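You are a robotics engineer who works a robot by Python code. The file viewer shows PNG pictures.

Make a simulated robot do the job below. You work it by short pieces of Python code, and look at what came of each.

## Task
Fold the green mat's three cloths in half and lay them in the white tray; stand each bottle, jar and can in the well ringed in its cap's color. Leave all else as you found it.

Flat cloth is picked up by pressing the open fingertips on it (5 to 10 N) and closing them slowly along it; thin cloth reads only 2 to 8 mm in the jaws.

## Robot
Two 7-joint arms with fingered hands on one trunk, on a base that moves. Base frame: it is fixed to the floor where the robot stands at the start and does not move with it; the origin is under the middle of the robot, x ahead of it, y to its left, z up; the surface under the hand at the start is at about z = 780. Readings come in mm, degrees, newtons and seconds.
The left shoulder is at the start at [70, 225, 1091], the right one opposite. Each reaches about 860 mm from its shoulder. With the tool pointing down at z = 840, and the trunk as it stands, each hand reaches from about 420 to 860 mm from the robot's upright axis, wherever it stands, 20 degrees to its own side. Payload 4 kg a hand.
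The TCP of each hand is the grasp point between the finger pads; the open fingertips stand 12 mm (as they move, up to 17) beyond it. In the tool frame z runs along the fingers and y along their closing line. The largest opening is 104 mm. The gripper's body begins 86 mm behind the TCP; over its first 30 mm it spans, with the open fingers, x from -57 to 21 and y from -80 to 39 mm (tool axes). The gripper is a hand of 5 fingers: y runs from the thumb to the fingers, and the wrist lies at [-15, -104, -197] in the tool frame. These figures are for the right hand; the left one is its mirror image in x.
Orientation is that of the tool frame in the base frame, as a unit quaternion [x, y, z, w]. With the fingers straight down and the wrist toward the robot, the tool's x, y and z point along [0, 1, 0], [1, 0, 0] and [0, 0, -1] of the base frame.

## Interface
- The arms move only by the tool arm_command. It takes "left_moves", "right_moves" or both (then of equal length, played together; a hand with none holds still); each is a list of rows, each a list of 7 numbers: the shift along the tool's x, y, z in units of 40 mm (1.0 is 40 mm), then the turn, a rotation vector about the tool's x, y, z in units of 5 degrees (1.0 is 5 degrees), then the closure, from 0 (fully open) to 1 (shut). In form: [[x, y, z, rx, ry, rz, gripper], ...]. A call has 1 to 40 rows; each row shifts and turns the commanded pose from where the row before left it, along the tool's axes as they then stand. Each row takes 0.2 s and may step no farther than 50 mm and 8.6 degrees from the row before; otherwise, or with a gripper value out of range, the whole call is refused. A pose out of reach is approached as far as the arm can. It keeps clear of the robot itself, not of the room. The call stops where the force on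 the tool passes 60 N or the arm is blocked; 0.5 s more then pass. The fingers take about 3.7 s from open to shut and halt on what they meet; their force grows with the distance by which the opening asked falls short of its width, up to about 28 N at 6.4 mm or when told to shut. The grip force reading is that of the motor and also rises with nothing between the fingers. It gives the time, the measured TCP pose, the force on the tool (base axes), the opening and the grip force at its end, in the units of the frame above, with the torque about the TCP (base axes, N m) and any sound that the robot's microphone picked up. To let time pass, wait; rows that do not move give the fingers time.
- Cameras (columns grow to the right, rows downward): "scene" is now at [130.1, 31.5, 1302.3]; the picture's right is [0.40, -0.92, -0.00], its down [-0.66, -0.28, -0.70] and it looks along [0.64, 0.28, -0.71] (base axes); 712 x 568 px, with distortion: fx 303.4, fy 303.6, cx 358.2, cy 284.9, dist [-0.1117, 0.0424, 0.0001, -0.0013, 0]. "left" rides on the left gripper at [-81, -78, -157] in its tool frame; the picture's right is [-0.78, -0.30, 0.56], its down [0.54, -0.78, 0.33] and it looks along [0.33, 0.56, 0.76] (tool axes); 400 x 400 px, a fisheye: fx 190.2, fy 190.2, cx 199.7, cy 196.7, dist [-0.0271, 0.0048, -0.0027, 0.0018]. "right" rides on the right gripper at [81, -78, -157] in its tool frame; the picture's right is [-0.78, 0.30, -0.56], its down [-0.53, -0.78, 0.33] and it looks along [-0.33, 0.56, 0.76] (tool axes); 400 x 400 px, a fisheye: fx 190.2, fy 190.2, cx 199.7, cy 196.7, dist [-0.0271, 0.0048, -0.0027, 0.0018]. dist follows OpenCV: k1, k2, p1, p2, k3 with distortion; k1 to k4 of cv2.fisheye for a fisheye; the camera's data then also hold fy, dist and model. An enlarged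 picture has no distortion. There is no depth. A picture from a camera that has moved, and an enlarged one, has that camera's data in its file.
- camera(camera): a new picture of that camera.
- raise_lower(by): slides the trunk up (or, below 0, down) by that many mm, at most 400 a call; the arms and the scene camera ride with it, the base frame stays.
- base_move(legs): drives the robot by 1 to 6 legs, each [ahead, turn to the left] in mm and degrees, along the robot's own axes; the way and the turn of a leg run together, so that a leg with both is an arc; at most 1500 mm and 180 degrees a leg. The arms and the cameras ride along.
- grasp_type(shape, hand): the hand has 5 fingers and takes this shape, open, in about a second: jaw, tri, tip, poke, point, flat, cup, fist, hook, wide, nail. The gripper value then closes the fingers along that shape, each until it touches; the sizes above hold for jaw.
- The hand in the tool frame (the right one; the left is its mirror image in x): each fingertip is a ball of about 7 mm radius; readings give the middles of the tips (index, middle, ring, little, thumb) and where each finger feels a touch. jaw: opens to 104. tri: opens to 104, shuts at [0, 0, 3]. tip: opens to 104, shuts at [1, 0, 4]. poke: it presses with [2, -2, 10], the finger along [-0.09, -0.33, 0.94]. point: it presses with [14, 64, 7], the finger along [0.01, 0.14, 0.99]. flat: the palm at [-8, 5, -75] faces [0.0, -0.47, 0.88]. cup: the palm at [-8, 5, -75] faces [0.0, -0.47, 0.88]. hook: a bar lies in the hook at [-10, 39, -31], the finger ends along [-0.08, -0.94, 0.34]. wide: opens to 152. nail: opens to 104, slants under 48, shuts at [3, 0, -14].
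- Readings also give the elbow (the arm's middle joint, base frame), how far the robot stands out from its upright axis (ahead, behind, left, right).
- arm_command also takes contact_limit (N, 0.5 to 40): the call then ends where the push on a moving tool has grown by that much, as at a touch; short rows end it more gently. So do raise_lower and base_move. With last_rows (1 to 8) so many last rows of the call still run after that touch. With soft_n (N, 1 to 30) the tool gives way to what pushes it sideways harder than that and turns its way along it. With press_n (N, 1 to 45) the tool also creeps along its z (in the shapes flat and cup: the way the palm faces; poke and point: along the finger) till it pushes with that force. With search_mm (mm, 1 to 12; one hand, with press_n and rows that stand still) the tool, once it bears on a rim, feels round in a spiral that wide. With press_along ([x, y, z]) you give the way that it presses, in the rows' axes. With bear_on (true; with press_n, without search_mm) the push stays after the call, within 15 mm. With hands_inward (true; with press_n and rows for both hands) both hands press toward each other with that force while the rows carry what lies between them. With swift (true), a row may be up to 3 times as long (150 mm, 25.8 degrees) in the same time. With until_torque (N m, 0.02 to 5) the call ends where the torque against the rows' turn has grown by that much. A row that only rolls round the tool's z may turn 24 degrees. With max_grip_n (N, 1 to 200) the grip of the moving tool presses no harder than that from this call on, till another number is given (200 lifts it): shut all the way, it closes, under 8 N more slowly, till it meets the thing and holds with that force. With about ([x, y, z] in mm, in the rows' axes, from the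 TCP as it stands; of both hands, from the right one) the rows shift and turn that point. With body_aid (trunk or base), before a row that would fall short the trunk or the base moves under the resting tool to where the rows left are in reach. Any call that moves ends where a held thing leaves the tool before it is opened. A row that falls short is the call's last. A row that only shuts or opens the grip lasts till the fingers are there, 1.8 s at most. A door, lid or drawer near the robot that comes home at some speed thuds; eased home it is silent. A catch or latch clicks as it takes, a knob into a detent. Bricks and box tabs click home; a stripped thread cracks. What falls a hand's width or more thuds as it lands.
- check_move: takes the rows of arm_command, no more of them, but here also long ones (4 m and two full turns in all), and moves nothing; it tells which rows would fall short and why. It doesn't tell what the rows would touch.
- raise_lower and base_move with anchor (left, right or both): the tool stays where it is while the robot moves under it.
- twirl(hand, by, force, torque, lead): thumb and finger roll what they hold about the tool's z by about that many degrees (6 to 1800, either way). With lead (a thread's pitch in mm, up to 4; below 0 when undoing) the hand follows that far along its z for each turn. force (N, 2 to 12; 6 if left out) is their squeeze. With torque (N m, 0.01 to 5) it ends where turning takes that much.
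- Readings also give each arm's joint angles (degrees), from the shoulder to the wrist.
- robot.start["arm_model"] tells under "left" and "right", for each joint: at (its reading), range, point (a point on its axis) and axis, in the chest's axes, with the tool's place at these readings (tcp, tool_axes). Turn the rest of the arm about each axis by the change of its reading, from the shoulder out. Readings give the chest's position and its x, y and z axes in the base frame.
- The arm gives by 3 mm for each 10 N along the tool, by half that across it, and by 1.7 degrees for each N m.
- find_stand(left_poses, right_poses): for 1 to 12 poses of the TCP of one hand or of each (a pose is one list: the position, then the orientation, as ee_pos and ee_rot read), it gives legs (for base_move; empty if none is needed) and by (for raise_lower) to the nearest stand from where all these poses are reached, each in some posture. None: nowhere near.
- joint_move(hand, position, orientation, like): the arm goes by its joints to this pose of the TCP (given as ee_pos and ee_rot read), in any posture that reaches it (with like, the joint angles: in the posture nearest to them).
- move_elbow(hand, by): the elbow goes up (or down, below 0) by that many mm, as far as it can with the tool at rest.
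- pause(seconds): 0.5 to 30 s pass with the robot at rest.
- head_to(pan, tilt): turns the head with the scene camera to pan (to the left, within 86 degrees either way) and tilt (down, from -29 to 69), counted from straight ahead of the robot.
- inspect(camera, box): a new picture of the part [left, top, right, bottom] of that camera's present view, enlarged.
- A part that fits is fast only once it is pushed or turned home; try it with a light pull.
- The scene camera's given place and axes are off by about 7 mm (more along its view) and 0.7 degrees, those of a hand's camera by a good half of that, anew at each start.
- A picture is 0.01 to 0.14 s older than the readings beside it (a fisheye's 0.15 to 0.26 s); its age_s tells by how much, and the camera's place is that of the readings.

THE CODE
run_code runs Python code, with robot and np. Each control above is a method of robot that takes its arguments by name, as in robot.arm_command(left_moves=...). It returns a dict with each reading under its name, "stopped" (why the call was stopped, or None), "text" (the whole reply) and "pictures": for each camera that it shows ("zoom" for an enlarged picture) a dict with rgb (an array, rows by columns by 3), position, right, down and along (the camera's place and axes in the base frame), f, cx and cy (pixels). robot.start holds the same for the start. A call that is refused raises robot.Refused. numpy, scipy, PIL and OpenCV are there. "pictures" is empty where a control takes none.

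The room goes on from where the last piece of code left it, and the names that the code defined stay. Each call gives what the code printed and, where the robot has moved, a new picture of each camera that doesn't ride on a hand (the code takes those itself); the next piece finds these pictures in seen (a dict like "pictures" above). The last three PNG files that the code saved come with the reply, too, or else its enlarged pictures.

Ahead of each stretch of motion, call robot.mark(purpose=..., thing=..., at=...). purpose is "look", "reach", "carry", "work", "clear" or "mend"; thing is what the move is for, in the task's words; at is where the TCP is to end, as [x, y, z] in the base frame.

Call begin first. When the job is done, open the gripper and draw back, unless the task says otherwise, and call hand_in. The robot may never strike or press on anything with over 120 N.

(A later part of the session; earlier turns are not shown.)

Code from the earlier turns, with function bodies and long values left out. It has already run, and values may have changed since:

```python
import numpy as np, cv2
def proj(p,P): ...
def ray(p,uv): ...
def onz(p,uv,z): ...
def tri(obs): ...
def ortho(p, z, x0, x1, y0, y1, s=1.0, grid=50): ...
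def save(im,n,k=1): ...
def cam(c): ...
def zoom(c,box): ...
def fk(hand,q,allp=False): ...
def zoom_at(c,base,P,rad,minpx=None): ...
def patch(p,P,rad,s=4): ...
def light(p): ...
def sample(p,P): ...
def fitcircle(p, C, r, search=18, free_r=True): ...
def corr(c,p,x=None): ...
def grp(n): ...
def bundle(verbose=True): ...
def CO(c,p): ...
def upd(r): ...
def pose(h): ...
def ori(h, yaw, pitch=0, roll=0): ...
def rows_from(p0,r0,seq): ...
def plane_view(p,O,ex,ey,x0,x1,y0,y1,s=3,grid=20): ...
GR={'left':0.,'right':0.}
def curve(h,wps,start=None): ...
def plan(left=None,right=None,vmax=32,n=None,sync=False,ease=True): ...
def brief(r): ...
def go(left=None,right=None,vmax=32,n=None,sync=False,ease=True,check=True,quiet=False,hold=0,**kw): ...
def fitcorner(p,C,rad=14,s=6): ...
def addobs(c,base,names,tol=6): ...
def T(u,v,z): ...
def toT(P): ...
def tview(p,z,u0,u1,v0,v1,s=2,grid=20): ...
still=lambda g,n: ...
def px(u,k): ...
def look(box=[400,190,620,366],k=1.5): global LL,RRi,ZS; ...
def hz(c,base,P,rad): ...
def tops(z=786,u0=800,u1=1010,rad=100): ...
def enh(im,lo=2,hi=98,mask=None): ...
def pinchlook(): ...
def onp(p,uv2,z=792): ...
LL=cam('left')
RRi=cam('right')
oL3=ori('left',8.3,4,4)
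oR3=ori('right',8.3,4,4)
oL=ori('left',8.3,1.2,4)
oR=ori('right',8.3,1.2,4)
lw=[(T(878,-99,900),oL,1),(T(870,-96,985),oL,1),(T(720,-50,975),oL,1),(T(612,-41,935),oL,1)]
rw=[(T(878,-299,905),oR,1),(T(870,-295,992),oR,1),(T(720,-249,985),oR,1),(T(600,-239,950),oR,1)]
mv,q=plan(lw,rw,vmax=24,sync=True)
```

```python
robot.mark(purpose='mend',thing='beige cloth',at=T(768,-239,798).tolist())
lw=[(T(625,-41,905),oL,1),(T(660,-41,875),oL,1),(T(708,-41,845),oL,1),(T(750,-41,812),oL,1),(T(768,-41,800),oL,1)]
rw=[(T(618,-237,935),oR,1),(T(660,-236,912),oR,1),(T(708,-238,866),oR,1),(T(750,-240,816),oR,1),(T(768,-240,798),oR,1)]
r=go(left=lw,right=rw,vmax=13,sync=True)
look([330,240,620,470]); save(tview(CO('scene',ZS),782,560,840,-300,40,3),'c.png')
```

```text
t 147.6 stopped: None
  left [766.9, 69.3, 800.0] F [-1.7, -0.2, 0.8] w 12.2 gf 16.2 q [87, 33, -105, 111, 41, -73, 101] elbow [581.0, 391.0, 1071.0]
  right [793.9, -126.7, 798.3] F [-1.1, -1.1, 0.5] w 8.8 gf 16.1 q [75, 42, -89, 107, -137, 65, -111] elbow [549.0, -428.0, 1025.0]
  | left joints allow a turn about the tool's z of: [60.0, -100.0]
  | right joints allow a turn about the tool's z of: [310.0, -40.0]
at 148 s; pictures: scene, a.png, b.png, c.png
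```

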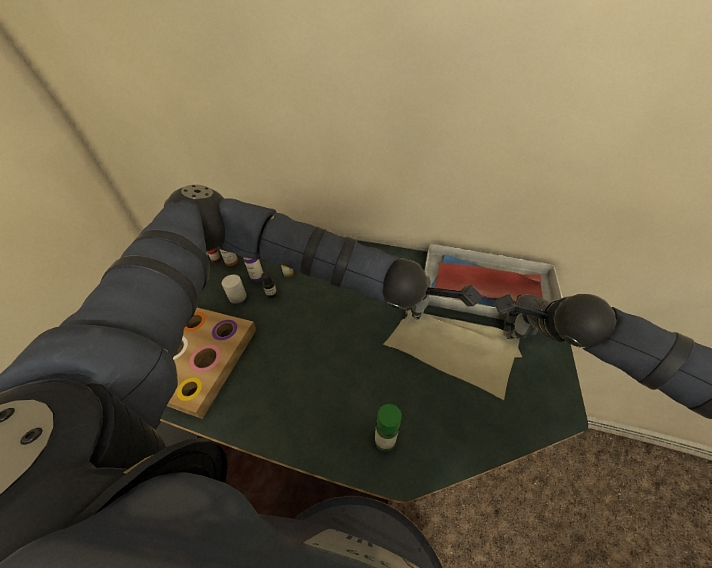

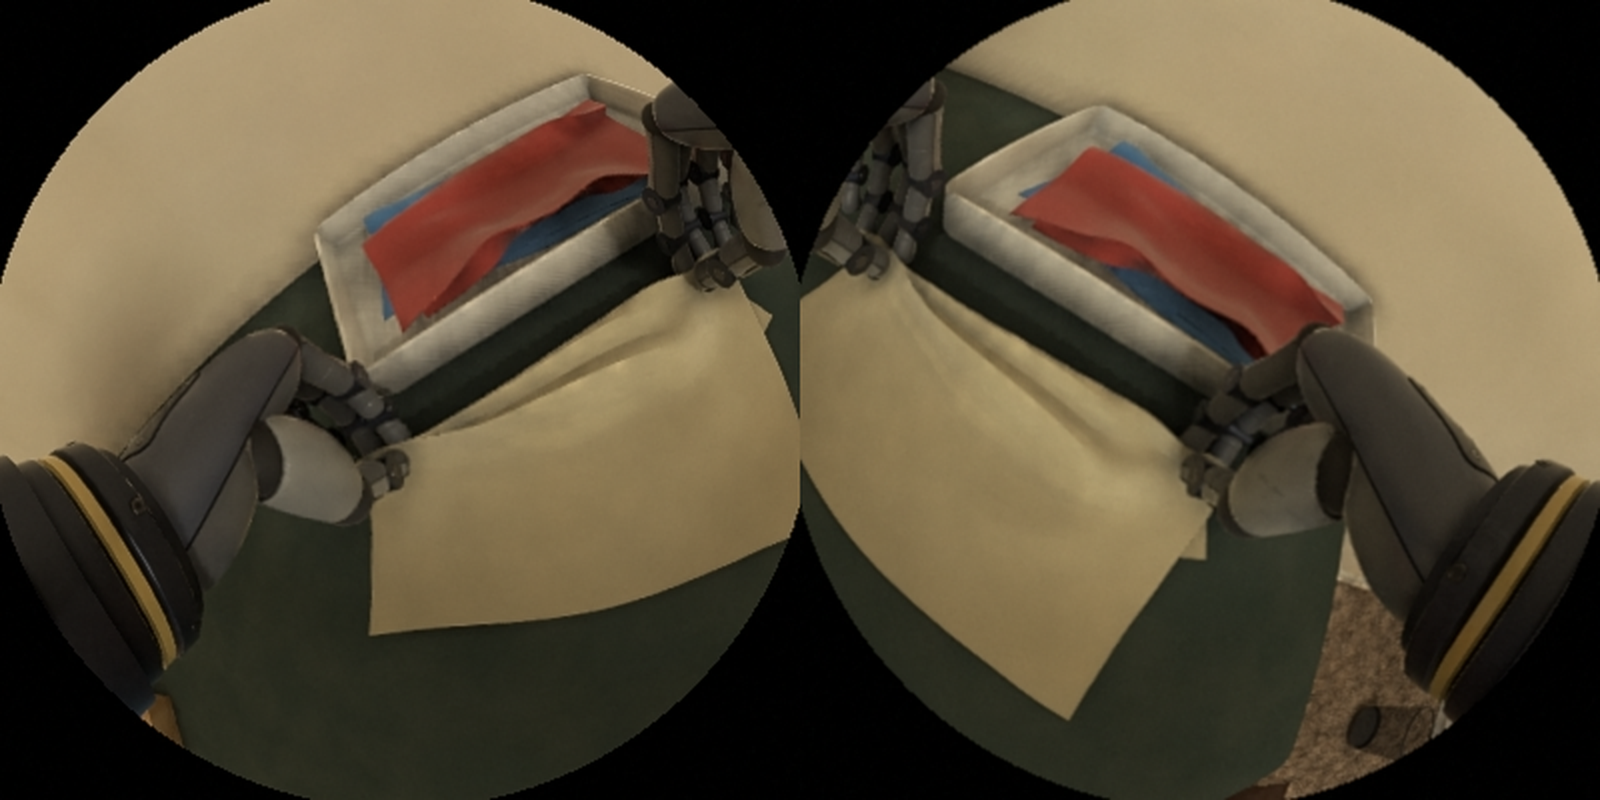

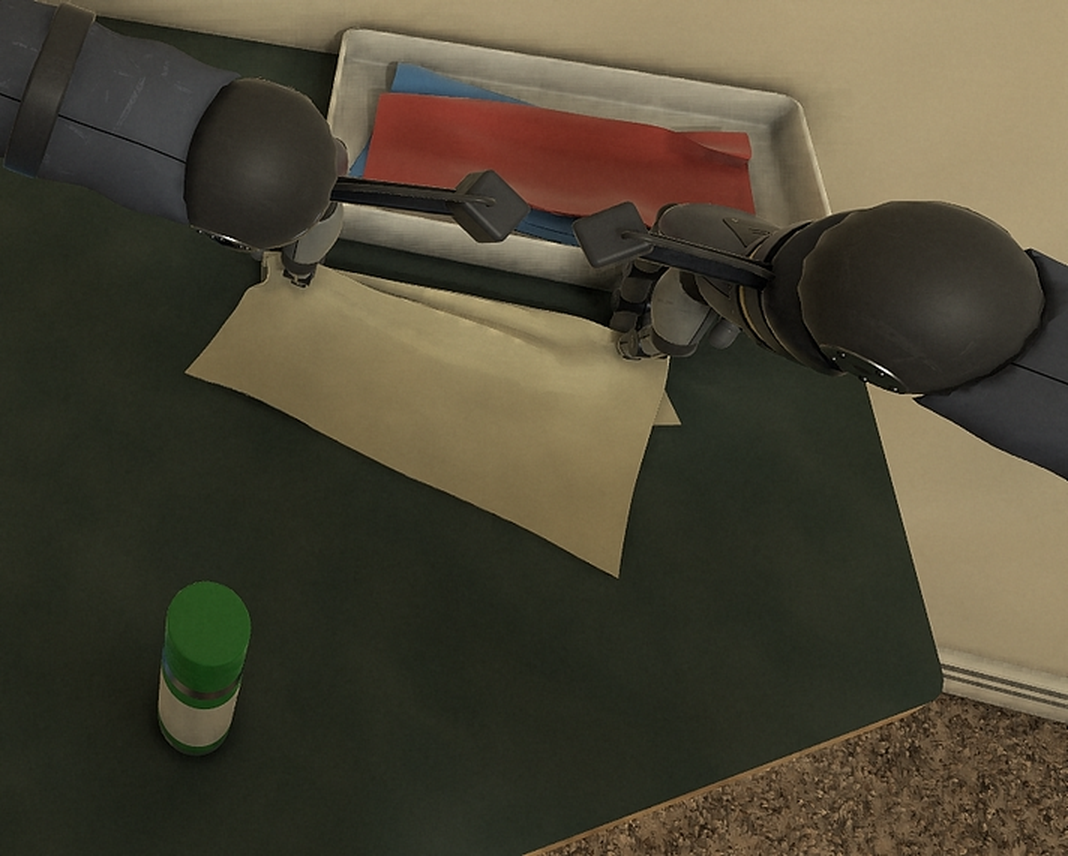

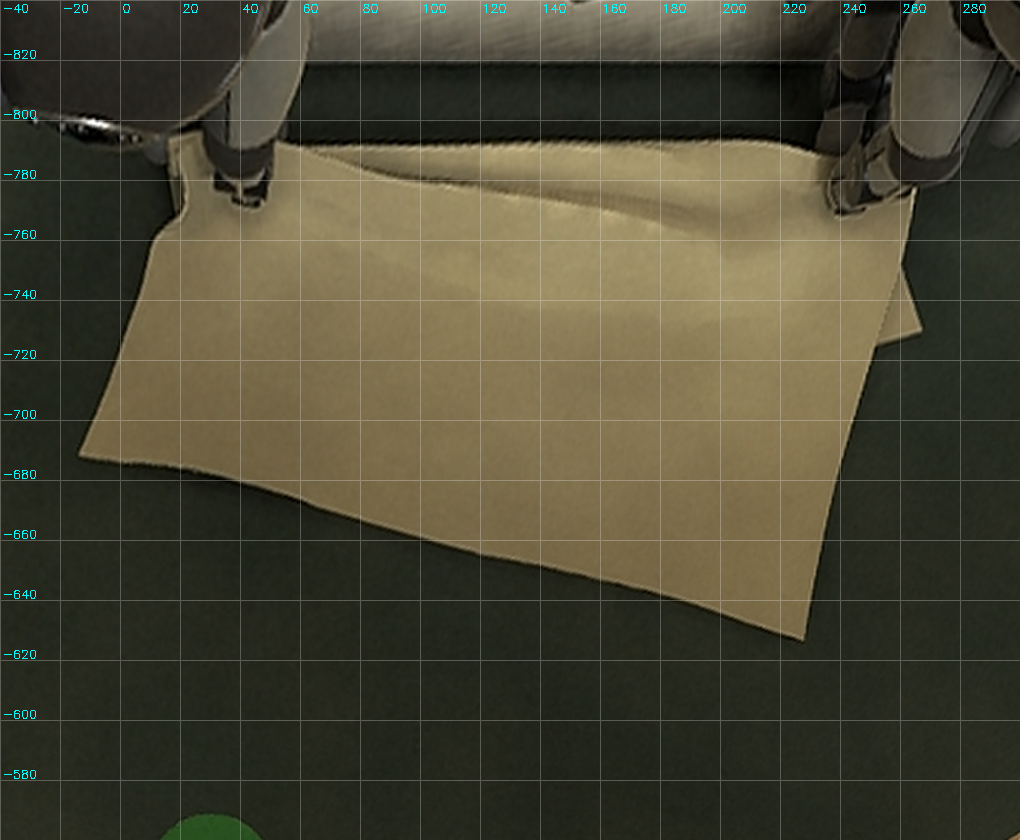

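```python
lw=[(T(735,-43,835),oL,1),(T(690,-45,868),oL,1),(T(672,-45,868),oL,1),(T(715,-43,838),oL,1),(T(755,-41,812),oL,1),(T(772,-41,800),oL,1)]
rw=[(T(725,-240,850),oR,1),(T(665,-240,896),oR,1),(T(645,-240,890),oR,1),(T(690,-240,848),oR,1),(T(750,-240,812),oR,1),(T(772,-240,798),oR,1)]
r=go(left=lw,right=rw,vmax=14,sync=True)
look([330,240,620,470]); save(tview(CO('scene',ZS),782,560,840,-300,40,3),'c.png')
```

```text
t 148.3 stopped: None
  left [769.0, 71.0, 800.3] F [-0.5, 0.1, 0.4] w 12.2 gf 16.1 q [88, 33, -106, 111, 41, -72, 101] elbow [581.0, 390.0, 1076.0]
  right [799.2, -126.1, 798.4] F [0.3, -0.7, -1.3] w 8.8 gf 16.2 q [75, 41, -89, 106, -137, 64, -113] elbow [550.0, -426.0, 1025.0]
  | left joints allow a turn about the tool's z of: [60.0, -100.0]
  | right joints allow a turn about the tool's z of: [310.0, -30.0]
at 148 s; pictures: scene, a.png, b.png, c.png
```

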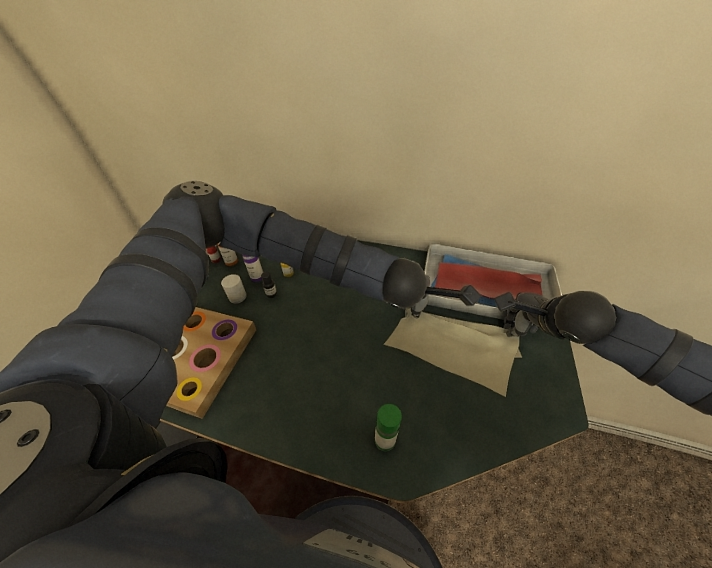

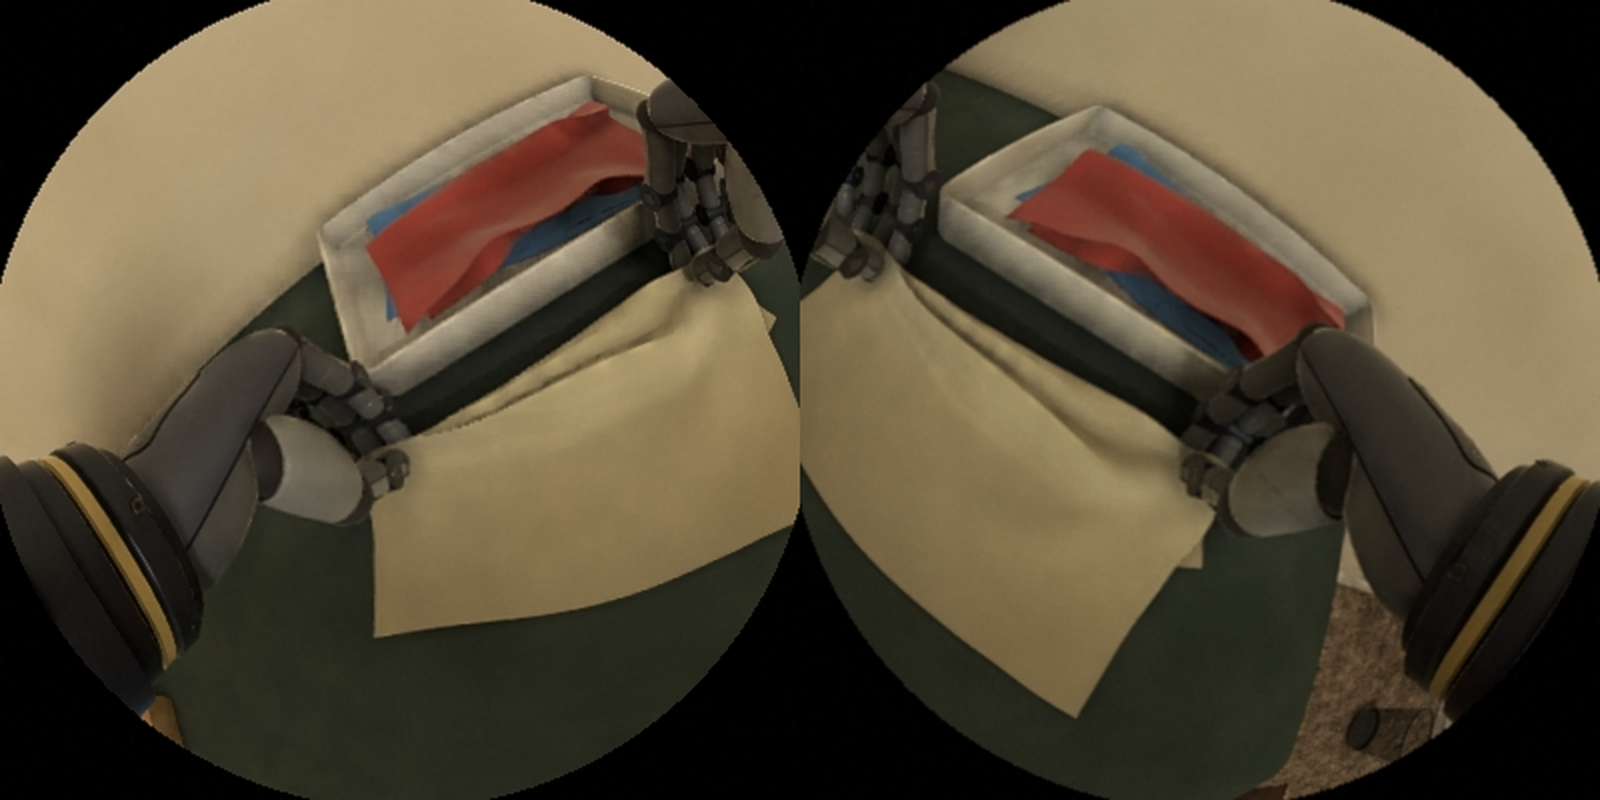

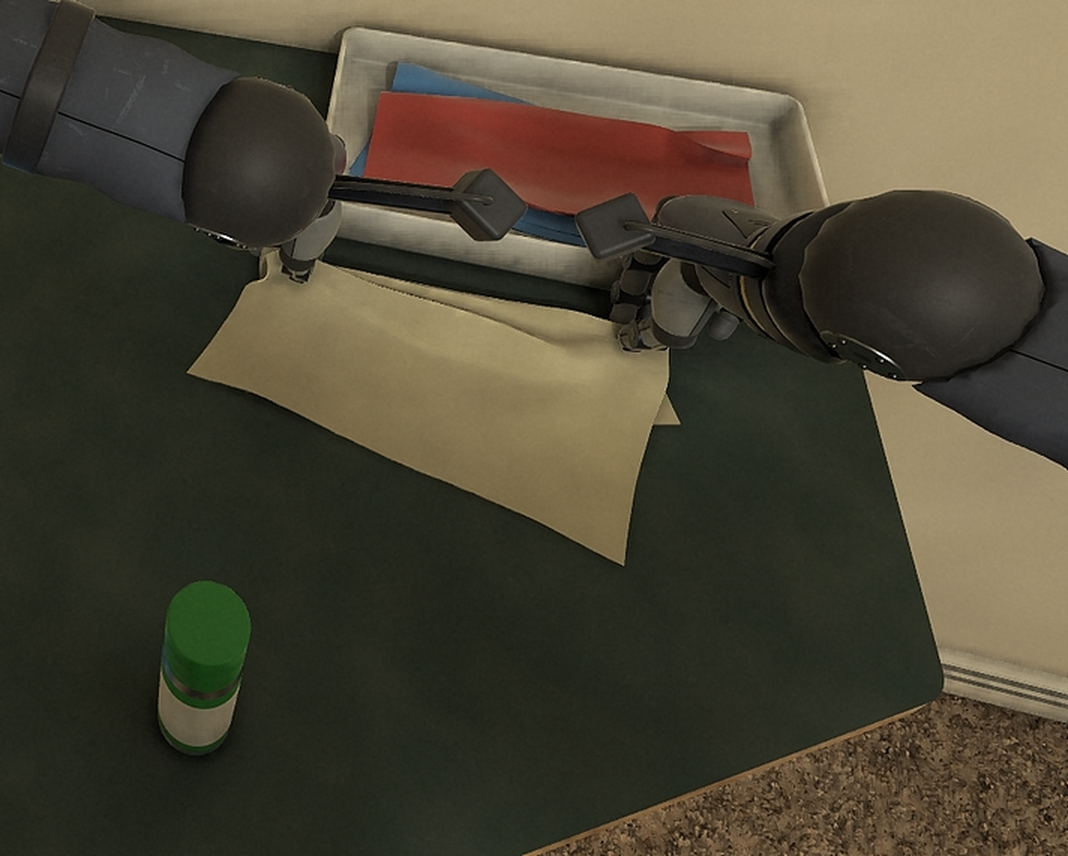

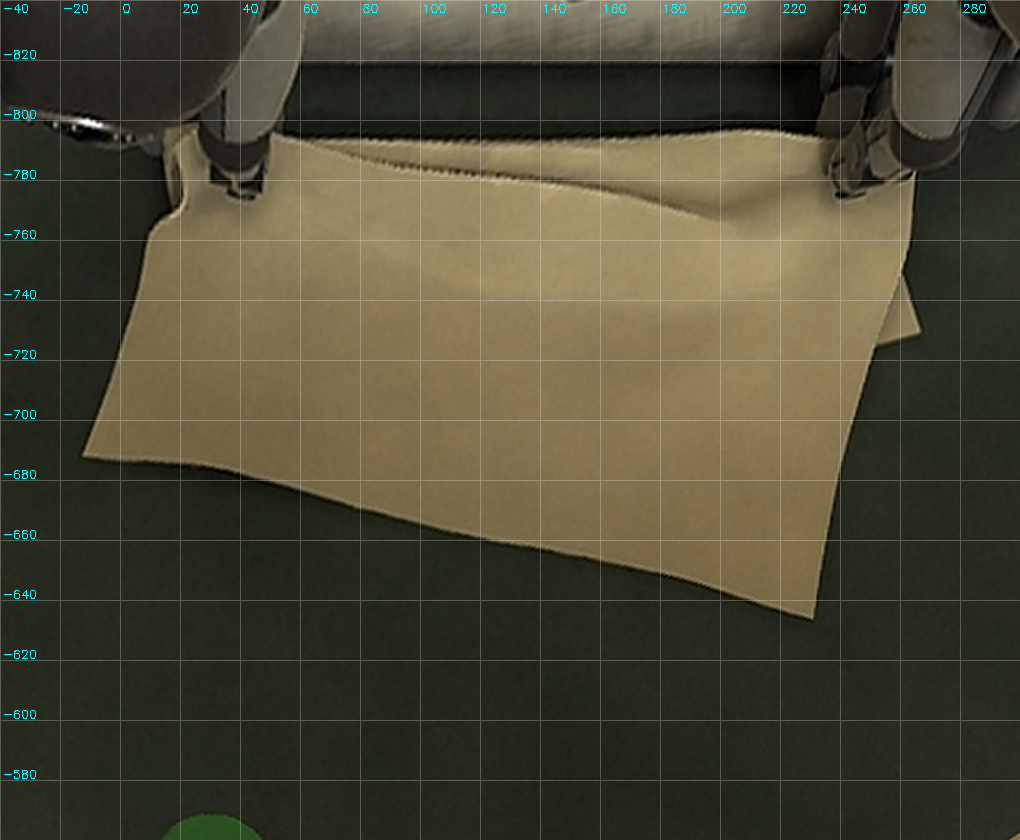

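```python
_plan0=plan
def plan(left=None,right=None,vmax=32,n=None,sync=False,ease=True):
    if n: return _plan0(left,right,vmax,n,sync,ease)
    L=max(np.linalg.norm(np.diff(np.array(curve(h,w)[0]),axis=0),axis=1).sum() for h,w in(('left',left),('right',right)) if w)
    for k in range(max(1,min(40,int(np.ceil(L/vmax)))),41):
        mv,q=_plan0(left,right,vmax,k,sync,ease); X=np.concatenate([np.array(x) for x in mv.values()])
        if np.linalg.norm(X[:,:3],axis=1).max()*40<=vmax and np.linalg.norm(X[:,3:6],axis=1).max()*5<=8: break
    return mv,q
r=go(left=lw,right=rw,vmax=14,sync=True)
look([330,240,620,470]); save(tview(CO('scene',ZS),782,560,840,-300,40,3),'c.png')
```

```text
t 155.0 stopped: None
  left [770.6, 71.1, 799.5] F [-0.6, -1.9, 0.4] w 12.2 gf 15.8 q [88, 33, -106, 111, 42, -72, 101] elbow [582.0, 390.0, 1076.0]
  right [798.1, -125.6, 797.3] F [-0.7, -0.7, 0.7] w 8.8 gf 15.9 q [75, 41, -89, 106, -136, 64, -113] elbow [551.0, -425.0, 1025.0]
  | left joints allow a turn about the tool's z of: [60.0, -100.0]
  | right joints allow a turn about the tool's z of: [310.0, -30.0]
at 155 s; pictures: scene, a.png, b.png, c.png
```

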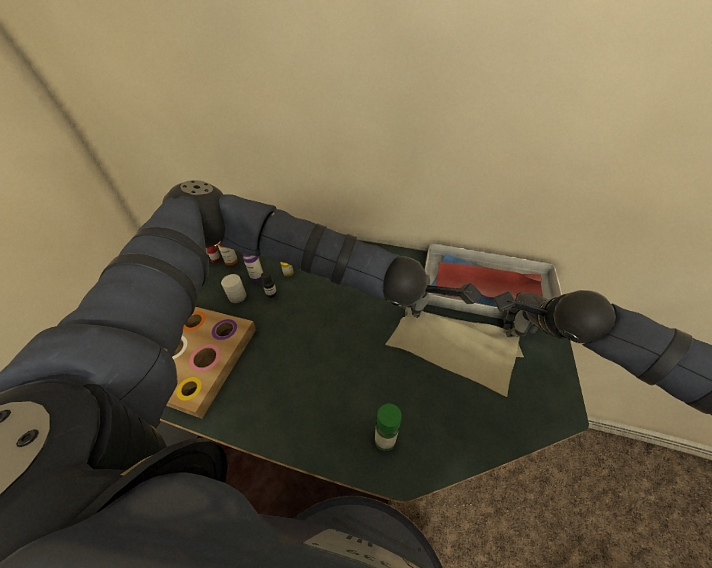

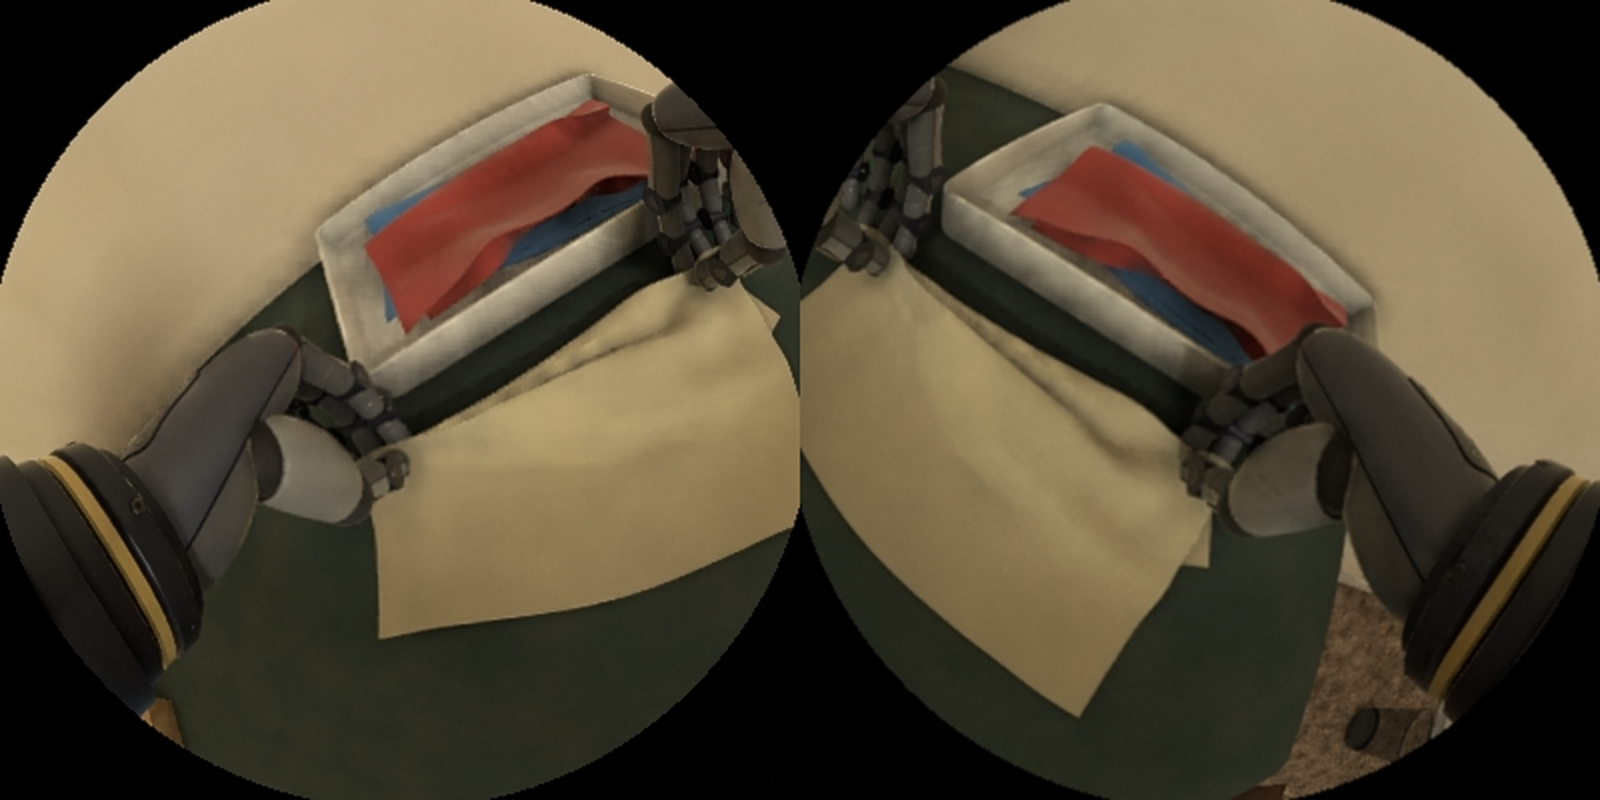

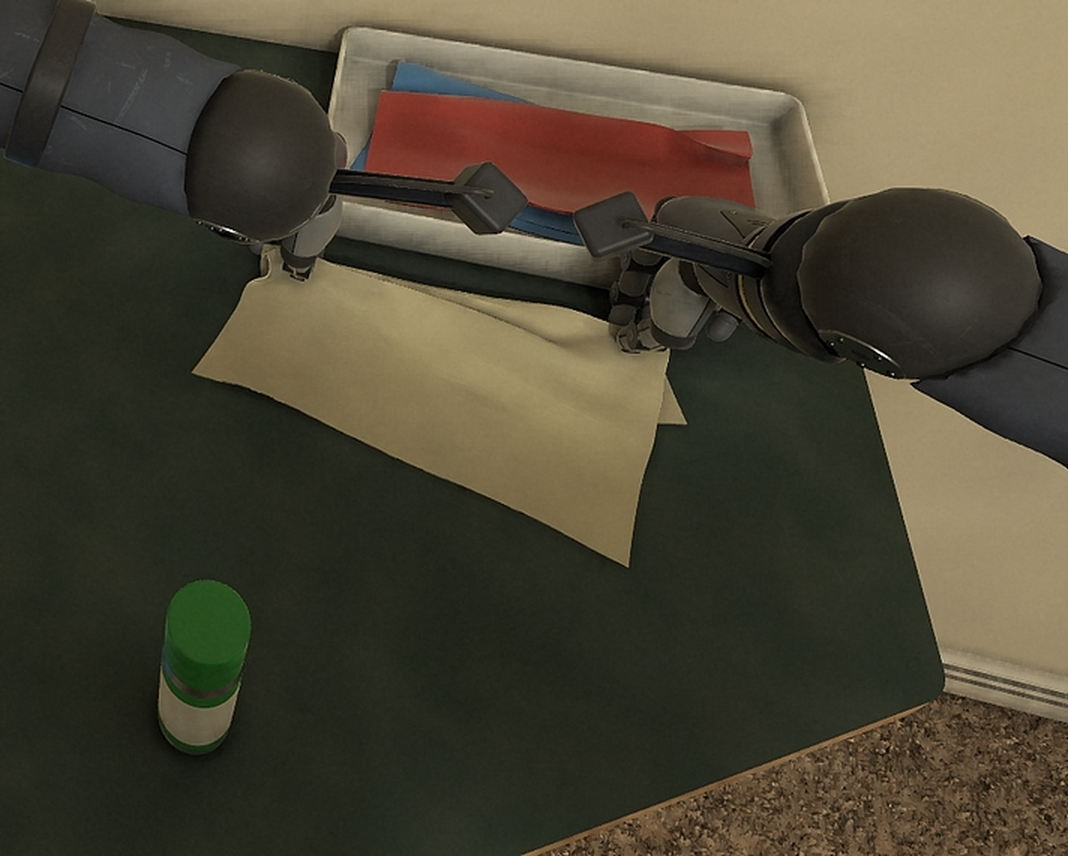

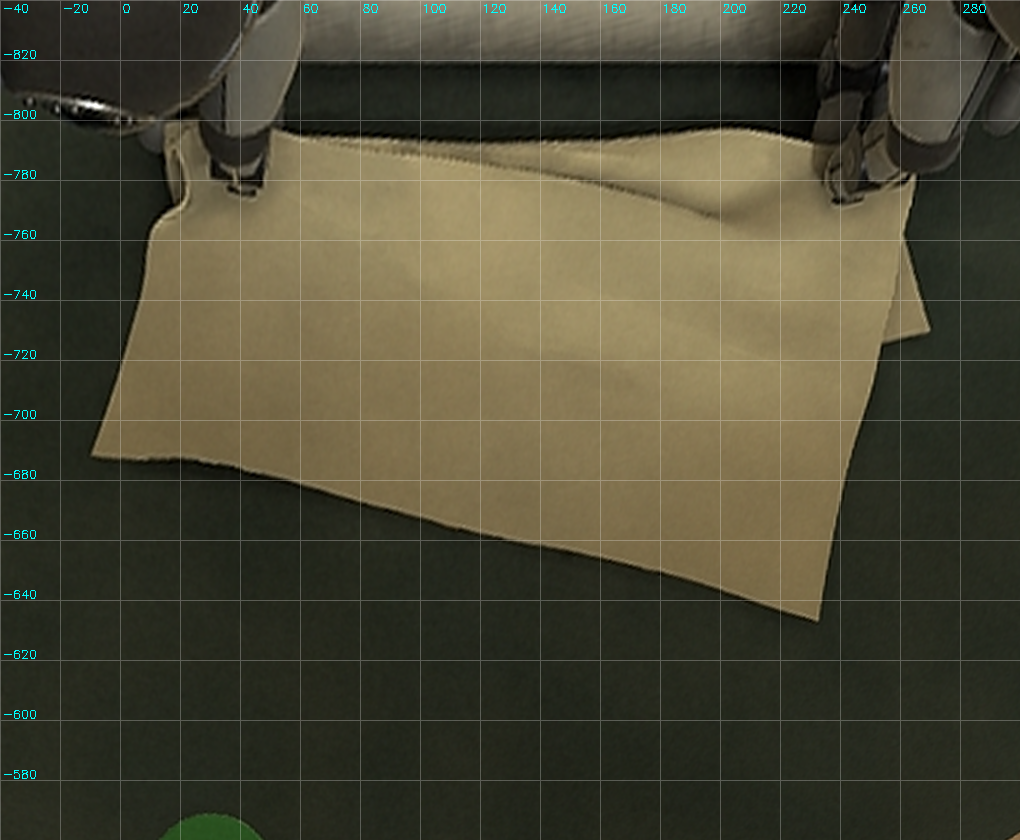

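```python
import time, inspect as _i
print(pose('left'), pose('right'), GR)
look([330,240,620,470])
```

```text
(array([770.6,  71.1, 799.5]), Rotation.from_matrix(array([[-0.14282516,  0.98927912,  0.03045977],
                            [ 0.98710456,  0.14462397, -0.06861844],
                            [-0.072288  ,  0.02026654, -0.99717787]]))) (array([ 798.1, -125.6,  797.3]), Rotation.from_matrix(array([[-0.14838029,  0.98891911,  0.00472094],
                            [ 0.98656564,  0.14769387,  0.06981943],
                            [ 0.06834851,  0.01501734, -0.99754848]]))) {'left': 1.0, 'right': 1.0}
at 155 s; pictures: a.png, b.png
```

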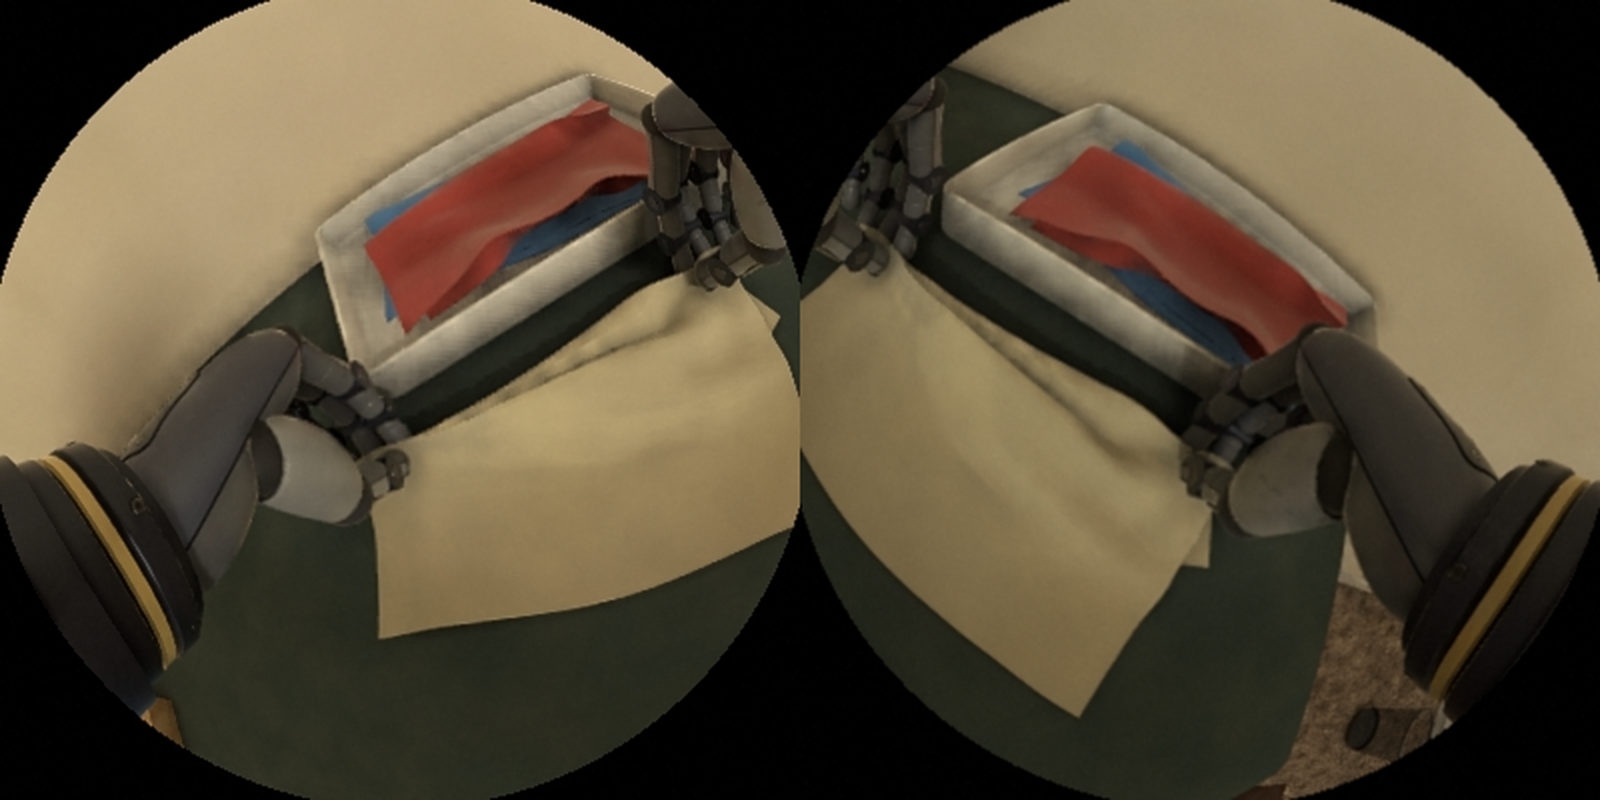

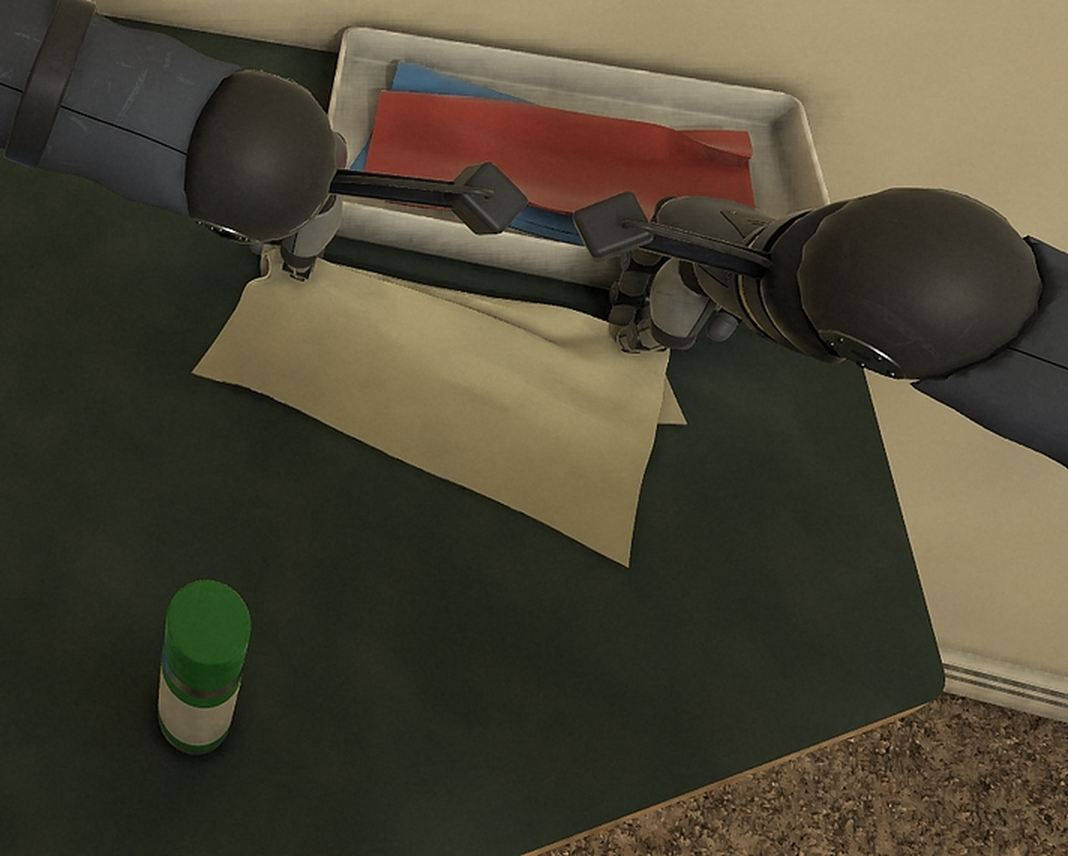

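```python
SC=cam('scene')
s=hz('scene',SC,T(720,-130,785),190)
a=hz('left',LL,T(730,-110,785),170); b=hz('right',RRi,T(730,-170,785),170)
save(tview(s,783,600,830,-320,60,3),'a.png')
save(tview(a,783,600,830,-320,60,3),'b.png')
save(tview(b,783,600,830,-320,60,3),'c.png')
```

```text
at 155 s; pictures: a.png, b.png, c.png
```

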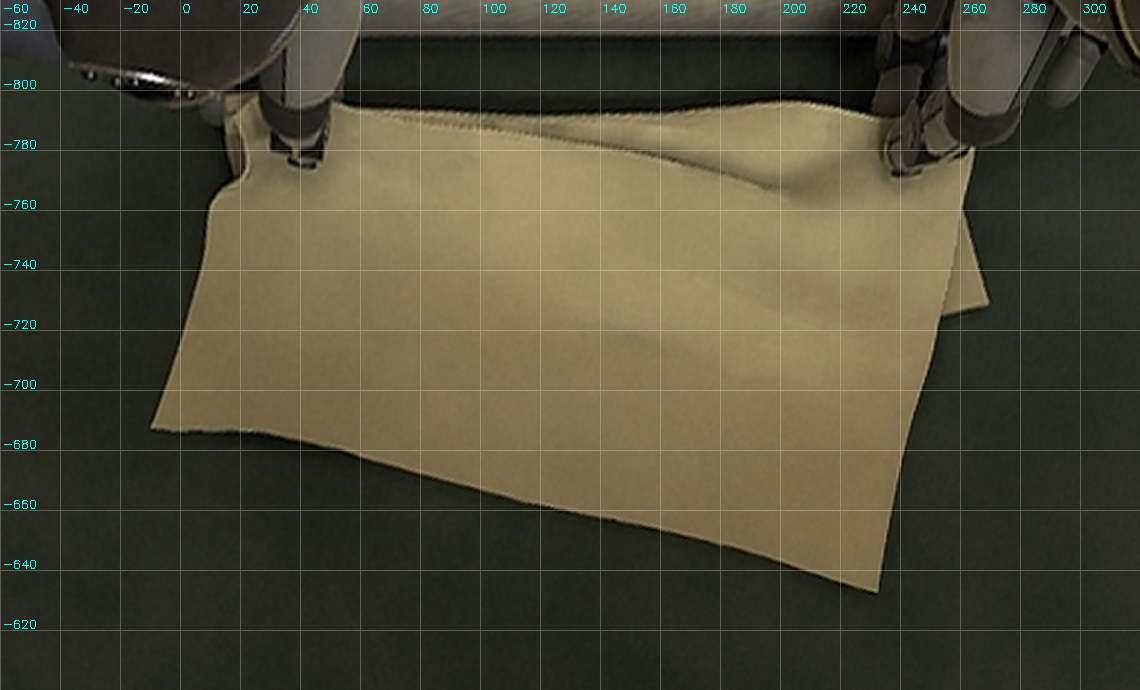

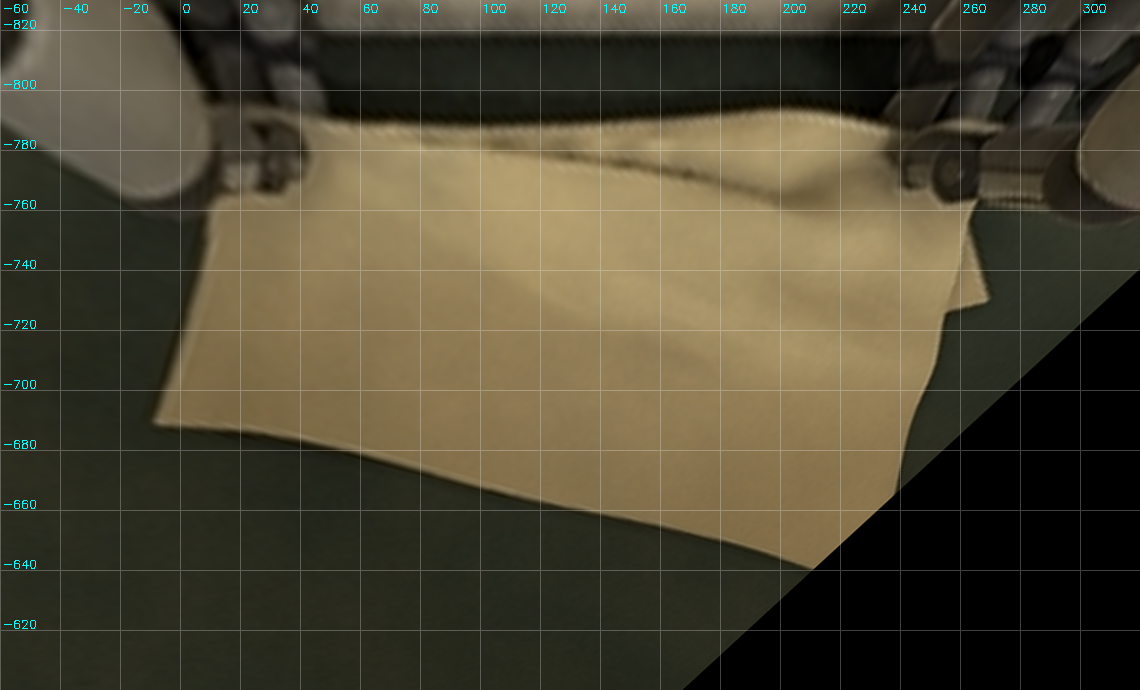

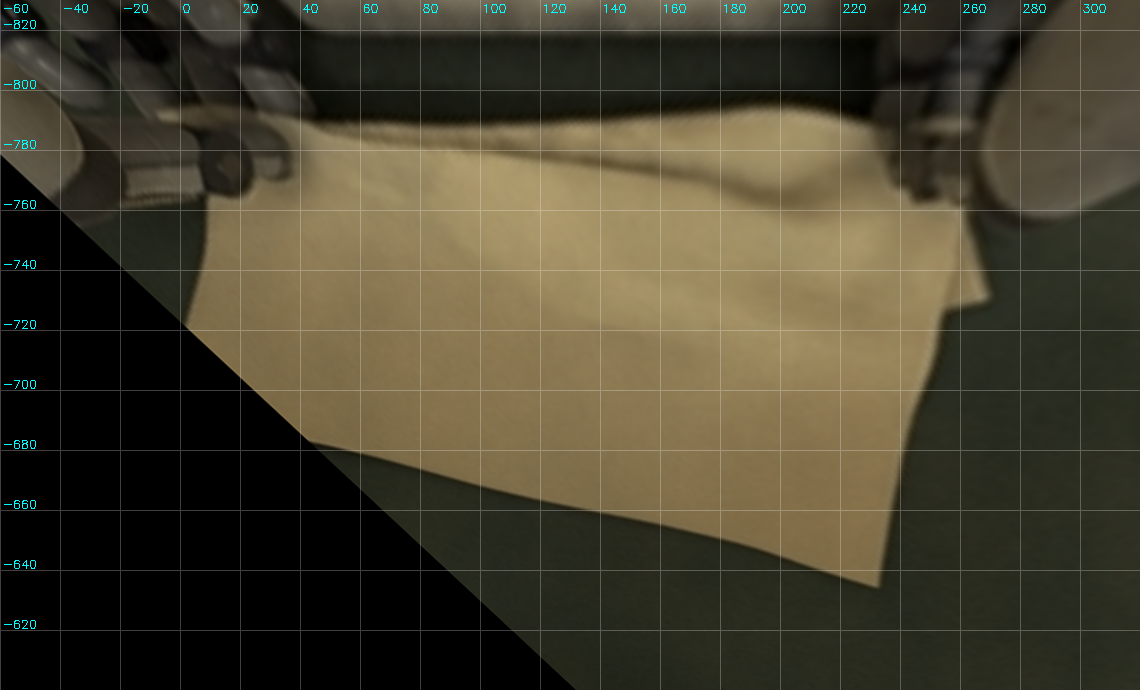

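```python
import linecache
ks=[k for k in linecache.cache if k.startswith('<') or 'piece' in k or 'code' in k]
print(len(ks),ks[-8:])
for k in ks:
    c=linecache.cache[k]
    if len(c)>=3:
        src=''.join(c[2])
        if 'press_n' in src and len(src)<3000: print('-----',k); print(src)
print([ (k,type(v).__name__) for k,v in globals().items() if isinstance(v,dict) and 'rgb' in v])
S0=robot.start['pictures']['scene']
save(tview(CO('scene',S0),781,420,1020,-420,420,1.5,50),'a.png')
```

```text
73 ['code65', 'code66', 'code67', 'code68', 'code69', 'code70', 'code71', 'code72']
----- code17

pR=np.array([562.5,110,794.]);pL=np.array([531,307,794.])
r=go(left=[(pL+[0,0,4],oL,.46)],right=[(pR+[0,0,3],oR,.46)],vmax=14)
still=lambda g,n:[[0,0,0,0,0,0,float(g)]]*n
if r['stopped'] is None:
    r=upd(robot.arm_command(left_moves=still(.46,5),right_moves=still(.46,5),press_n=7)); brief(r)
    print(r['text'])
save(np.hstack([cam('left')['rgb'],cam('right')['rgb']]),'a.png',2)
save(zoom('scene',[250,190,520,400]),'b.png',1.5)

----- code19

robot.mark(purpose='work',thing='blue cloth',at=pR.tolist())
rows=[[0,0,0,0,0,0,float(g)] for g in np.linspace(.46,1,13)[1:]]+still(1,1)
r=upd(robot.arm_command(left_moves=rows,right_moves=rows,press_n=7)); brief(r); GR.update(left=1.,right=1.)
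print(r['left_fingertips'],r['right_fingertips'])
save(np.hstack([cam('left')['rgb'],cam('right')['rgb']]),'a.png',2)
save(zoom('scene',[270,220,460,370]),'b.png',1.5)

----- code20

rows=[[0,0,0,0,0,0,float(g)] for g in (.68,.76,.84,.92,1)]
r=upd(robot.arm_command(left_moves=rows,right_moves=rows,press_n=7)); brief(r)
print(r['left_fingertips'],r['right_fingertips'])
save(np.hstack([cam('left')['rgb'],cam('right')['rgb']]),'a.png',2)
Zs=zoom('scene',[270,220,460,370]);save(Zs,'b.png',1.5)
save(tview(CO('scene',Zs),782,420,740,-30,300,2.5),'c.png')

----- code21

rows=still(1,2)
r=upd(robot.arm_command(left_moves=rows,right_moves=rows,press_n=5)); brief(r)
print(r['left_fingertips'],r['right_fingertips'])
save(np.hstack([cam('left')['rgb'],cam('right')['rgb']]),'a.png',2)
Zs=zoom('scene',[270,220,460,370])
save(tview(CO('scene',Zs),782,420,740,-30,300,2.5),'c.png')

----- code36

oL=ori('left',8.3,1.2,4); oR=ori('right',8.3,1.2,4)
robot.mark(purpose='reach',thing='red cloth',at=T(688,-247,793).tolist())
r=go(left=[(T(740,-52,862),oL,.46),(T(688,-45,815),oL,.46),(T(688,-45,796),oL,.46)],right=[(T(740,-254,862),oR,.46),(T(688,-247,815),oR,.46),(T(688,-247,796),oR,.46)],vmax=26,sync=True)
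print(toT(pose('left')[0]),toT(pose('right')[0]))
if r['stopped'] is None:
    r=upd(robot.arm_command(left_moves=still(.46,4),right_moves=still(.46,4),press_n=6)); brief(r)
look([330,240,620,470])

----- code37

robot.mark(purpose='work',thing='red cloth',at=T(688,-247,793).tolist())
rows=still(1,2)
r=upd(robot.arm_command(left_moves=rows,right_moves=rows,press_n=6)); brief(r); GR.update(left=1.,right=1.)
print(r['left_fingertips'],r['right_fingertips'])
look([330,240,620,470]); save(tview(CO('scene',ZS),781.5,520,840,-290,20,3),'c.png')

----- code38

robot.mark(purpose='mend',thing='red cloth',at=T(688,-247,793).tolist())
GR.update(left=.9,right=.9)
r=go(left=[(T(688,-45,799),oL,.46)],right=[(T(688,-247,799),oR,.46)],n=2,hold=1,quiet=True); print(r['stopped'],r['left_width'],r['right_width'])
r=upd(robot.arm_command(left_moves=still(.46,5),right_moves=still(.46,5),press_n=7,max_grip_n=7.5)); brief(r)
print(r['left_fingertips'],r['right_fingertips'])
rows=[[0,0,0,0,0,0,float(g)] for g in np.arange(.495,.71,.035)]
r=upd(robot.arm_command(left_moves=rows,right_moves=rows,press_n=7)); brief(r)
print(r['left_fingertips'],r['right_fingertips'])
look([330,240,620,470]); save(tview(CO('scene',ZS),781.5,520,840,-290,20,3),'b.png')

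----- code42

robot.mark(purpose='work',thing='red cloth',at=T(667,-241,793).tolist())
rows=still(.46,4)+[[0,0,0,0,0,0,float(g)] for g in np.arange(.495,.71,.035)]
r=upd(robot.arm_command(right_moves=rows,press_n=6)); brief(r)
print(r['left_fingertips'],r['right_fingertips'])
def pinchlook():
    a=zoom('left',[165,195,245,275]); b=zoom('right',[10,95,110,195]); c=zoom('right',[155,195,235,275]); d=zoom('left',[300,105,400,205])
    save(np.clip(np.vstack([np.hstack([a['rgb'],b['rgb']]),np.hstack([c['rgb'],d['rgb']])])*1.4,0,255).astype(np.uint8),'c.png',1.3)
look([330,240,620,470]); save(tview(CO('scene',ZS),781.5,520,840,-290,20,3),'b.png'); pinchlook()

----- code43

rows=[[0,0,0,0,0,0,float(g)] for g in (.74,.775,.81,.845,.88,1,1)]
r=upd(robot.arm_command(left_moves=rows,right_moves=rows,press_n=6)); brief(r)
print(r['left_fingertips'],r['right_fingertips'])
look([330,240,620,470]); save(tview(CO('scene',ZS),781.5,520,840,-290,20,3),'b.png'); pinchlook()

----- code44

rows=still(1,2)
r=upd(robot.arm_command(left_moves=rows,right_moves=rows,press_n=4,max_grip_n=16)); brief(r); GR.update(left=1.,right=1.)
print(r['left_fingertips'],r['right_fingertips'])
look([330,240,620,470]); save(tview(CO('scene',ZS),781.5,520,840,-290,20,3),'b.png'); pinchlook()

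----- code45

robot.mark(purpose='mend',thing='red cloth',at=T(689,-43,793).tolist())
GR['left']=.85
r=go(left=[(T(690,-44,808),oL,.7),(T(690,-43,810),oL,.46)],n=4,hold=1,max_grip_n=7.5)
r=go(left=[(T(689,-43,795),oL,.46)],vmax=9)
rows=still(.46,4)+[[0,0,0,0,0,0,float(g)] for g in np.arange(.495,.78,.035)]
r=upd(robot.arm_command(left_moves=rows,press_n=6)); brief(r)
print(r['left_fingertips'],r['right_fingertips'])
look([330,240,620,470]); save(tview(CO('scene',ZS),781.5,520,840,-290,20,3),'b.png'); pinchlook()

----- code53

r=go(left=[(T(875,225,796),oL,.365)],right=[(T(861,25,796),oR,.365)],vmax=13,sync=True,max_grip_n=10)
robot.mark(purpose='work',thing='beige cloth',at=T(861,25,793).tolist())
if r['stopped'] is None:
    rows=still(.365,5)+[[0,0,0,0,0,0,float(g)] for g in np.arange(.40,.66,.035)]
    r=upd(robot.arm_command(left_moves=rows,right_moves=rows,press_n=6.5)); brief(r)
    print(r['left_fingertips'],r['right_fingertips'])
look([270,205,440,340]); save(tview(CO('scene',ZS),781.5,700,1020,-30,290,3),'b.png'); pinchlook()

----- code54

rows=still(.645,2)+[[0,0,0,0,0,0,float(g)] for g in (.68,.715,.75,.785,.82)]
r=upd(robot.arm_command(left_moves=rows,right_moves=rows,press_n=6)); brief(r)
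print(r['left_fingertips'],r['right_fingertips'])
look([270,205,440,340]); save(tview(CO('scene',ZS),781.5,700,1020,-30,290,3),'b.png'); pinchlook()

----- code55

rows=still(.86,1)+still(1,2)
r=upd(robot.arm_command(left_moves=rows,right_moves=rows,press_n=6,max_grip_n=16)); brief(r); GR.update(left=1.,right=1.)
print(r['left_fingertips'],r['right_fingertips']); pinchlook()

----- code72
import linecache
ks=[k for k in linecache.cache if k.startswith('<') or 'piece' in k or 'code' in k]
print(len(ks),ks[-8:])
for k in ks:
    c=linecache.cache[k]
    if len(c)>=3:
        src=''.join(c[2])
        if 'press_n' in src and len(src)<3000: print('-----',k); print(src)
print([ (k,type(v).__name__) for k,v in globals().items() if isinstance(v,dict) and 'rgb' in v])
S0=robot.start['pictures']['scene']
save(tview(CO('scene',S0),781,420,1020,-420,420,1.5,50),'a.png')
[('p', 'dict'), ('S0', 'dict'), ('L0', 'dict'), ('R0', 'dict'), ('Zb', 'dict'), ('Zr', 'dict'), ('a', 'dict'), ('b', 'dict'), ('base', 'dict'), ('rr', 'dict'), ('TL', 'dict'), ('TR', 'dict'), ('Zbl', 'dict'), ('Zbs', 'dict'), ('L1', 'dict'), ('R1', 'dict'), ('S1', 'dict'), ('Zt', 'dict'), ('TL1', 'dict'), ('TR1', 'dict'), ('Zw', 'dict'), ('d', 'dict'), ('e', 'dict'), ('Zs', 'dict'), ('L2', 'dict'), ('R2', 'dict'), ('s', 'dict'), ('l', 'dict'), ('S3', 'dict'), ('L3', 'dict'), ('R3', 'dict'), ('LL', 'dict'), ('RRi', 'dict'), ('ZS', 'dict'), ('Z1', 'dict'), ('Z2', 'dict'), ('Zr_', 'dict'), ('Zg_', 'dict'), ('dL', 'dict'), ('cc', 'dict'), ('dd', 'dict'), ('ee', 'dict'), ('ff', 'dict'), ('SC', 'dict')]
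at 155 s; pictures: a.png
```

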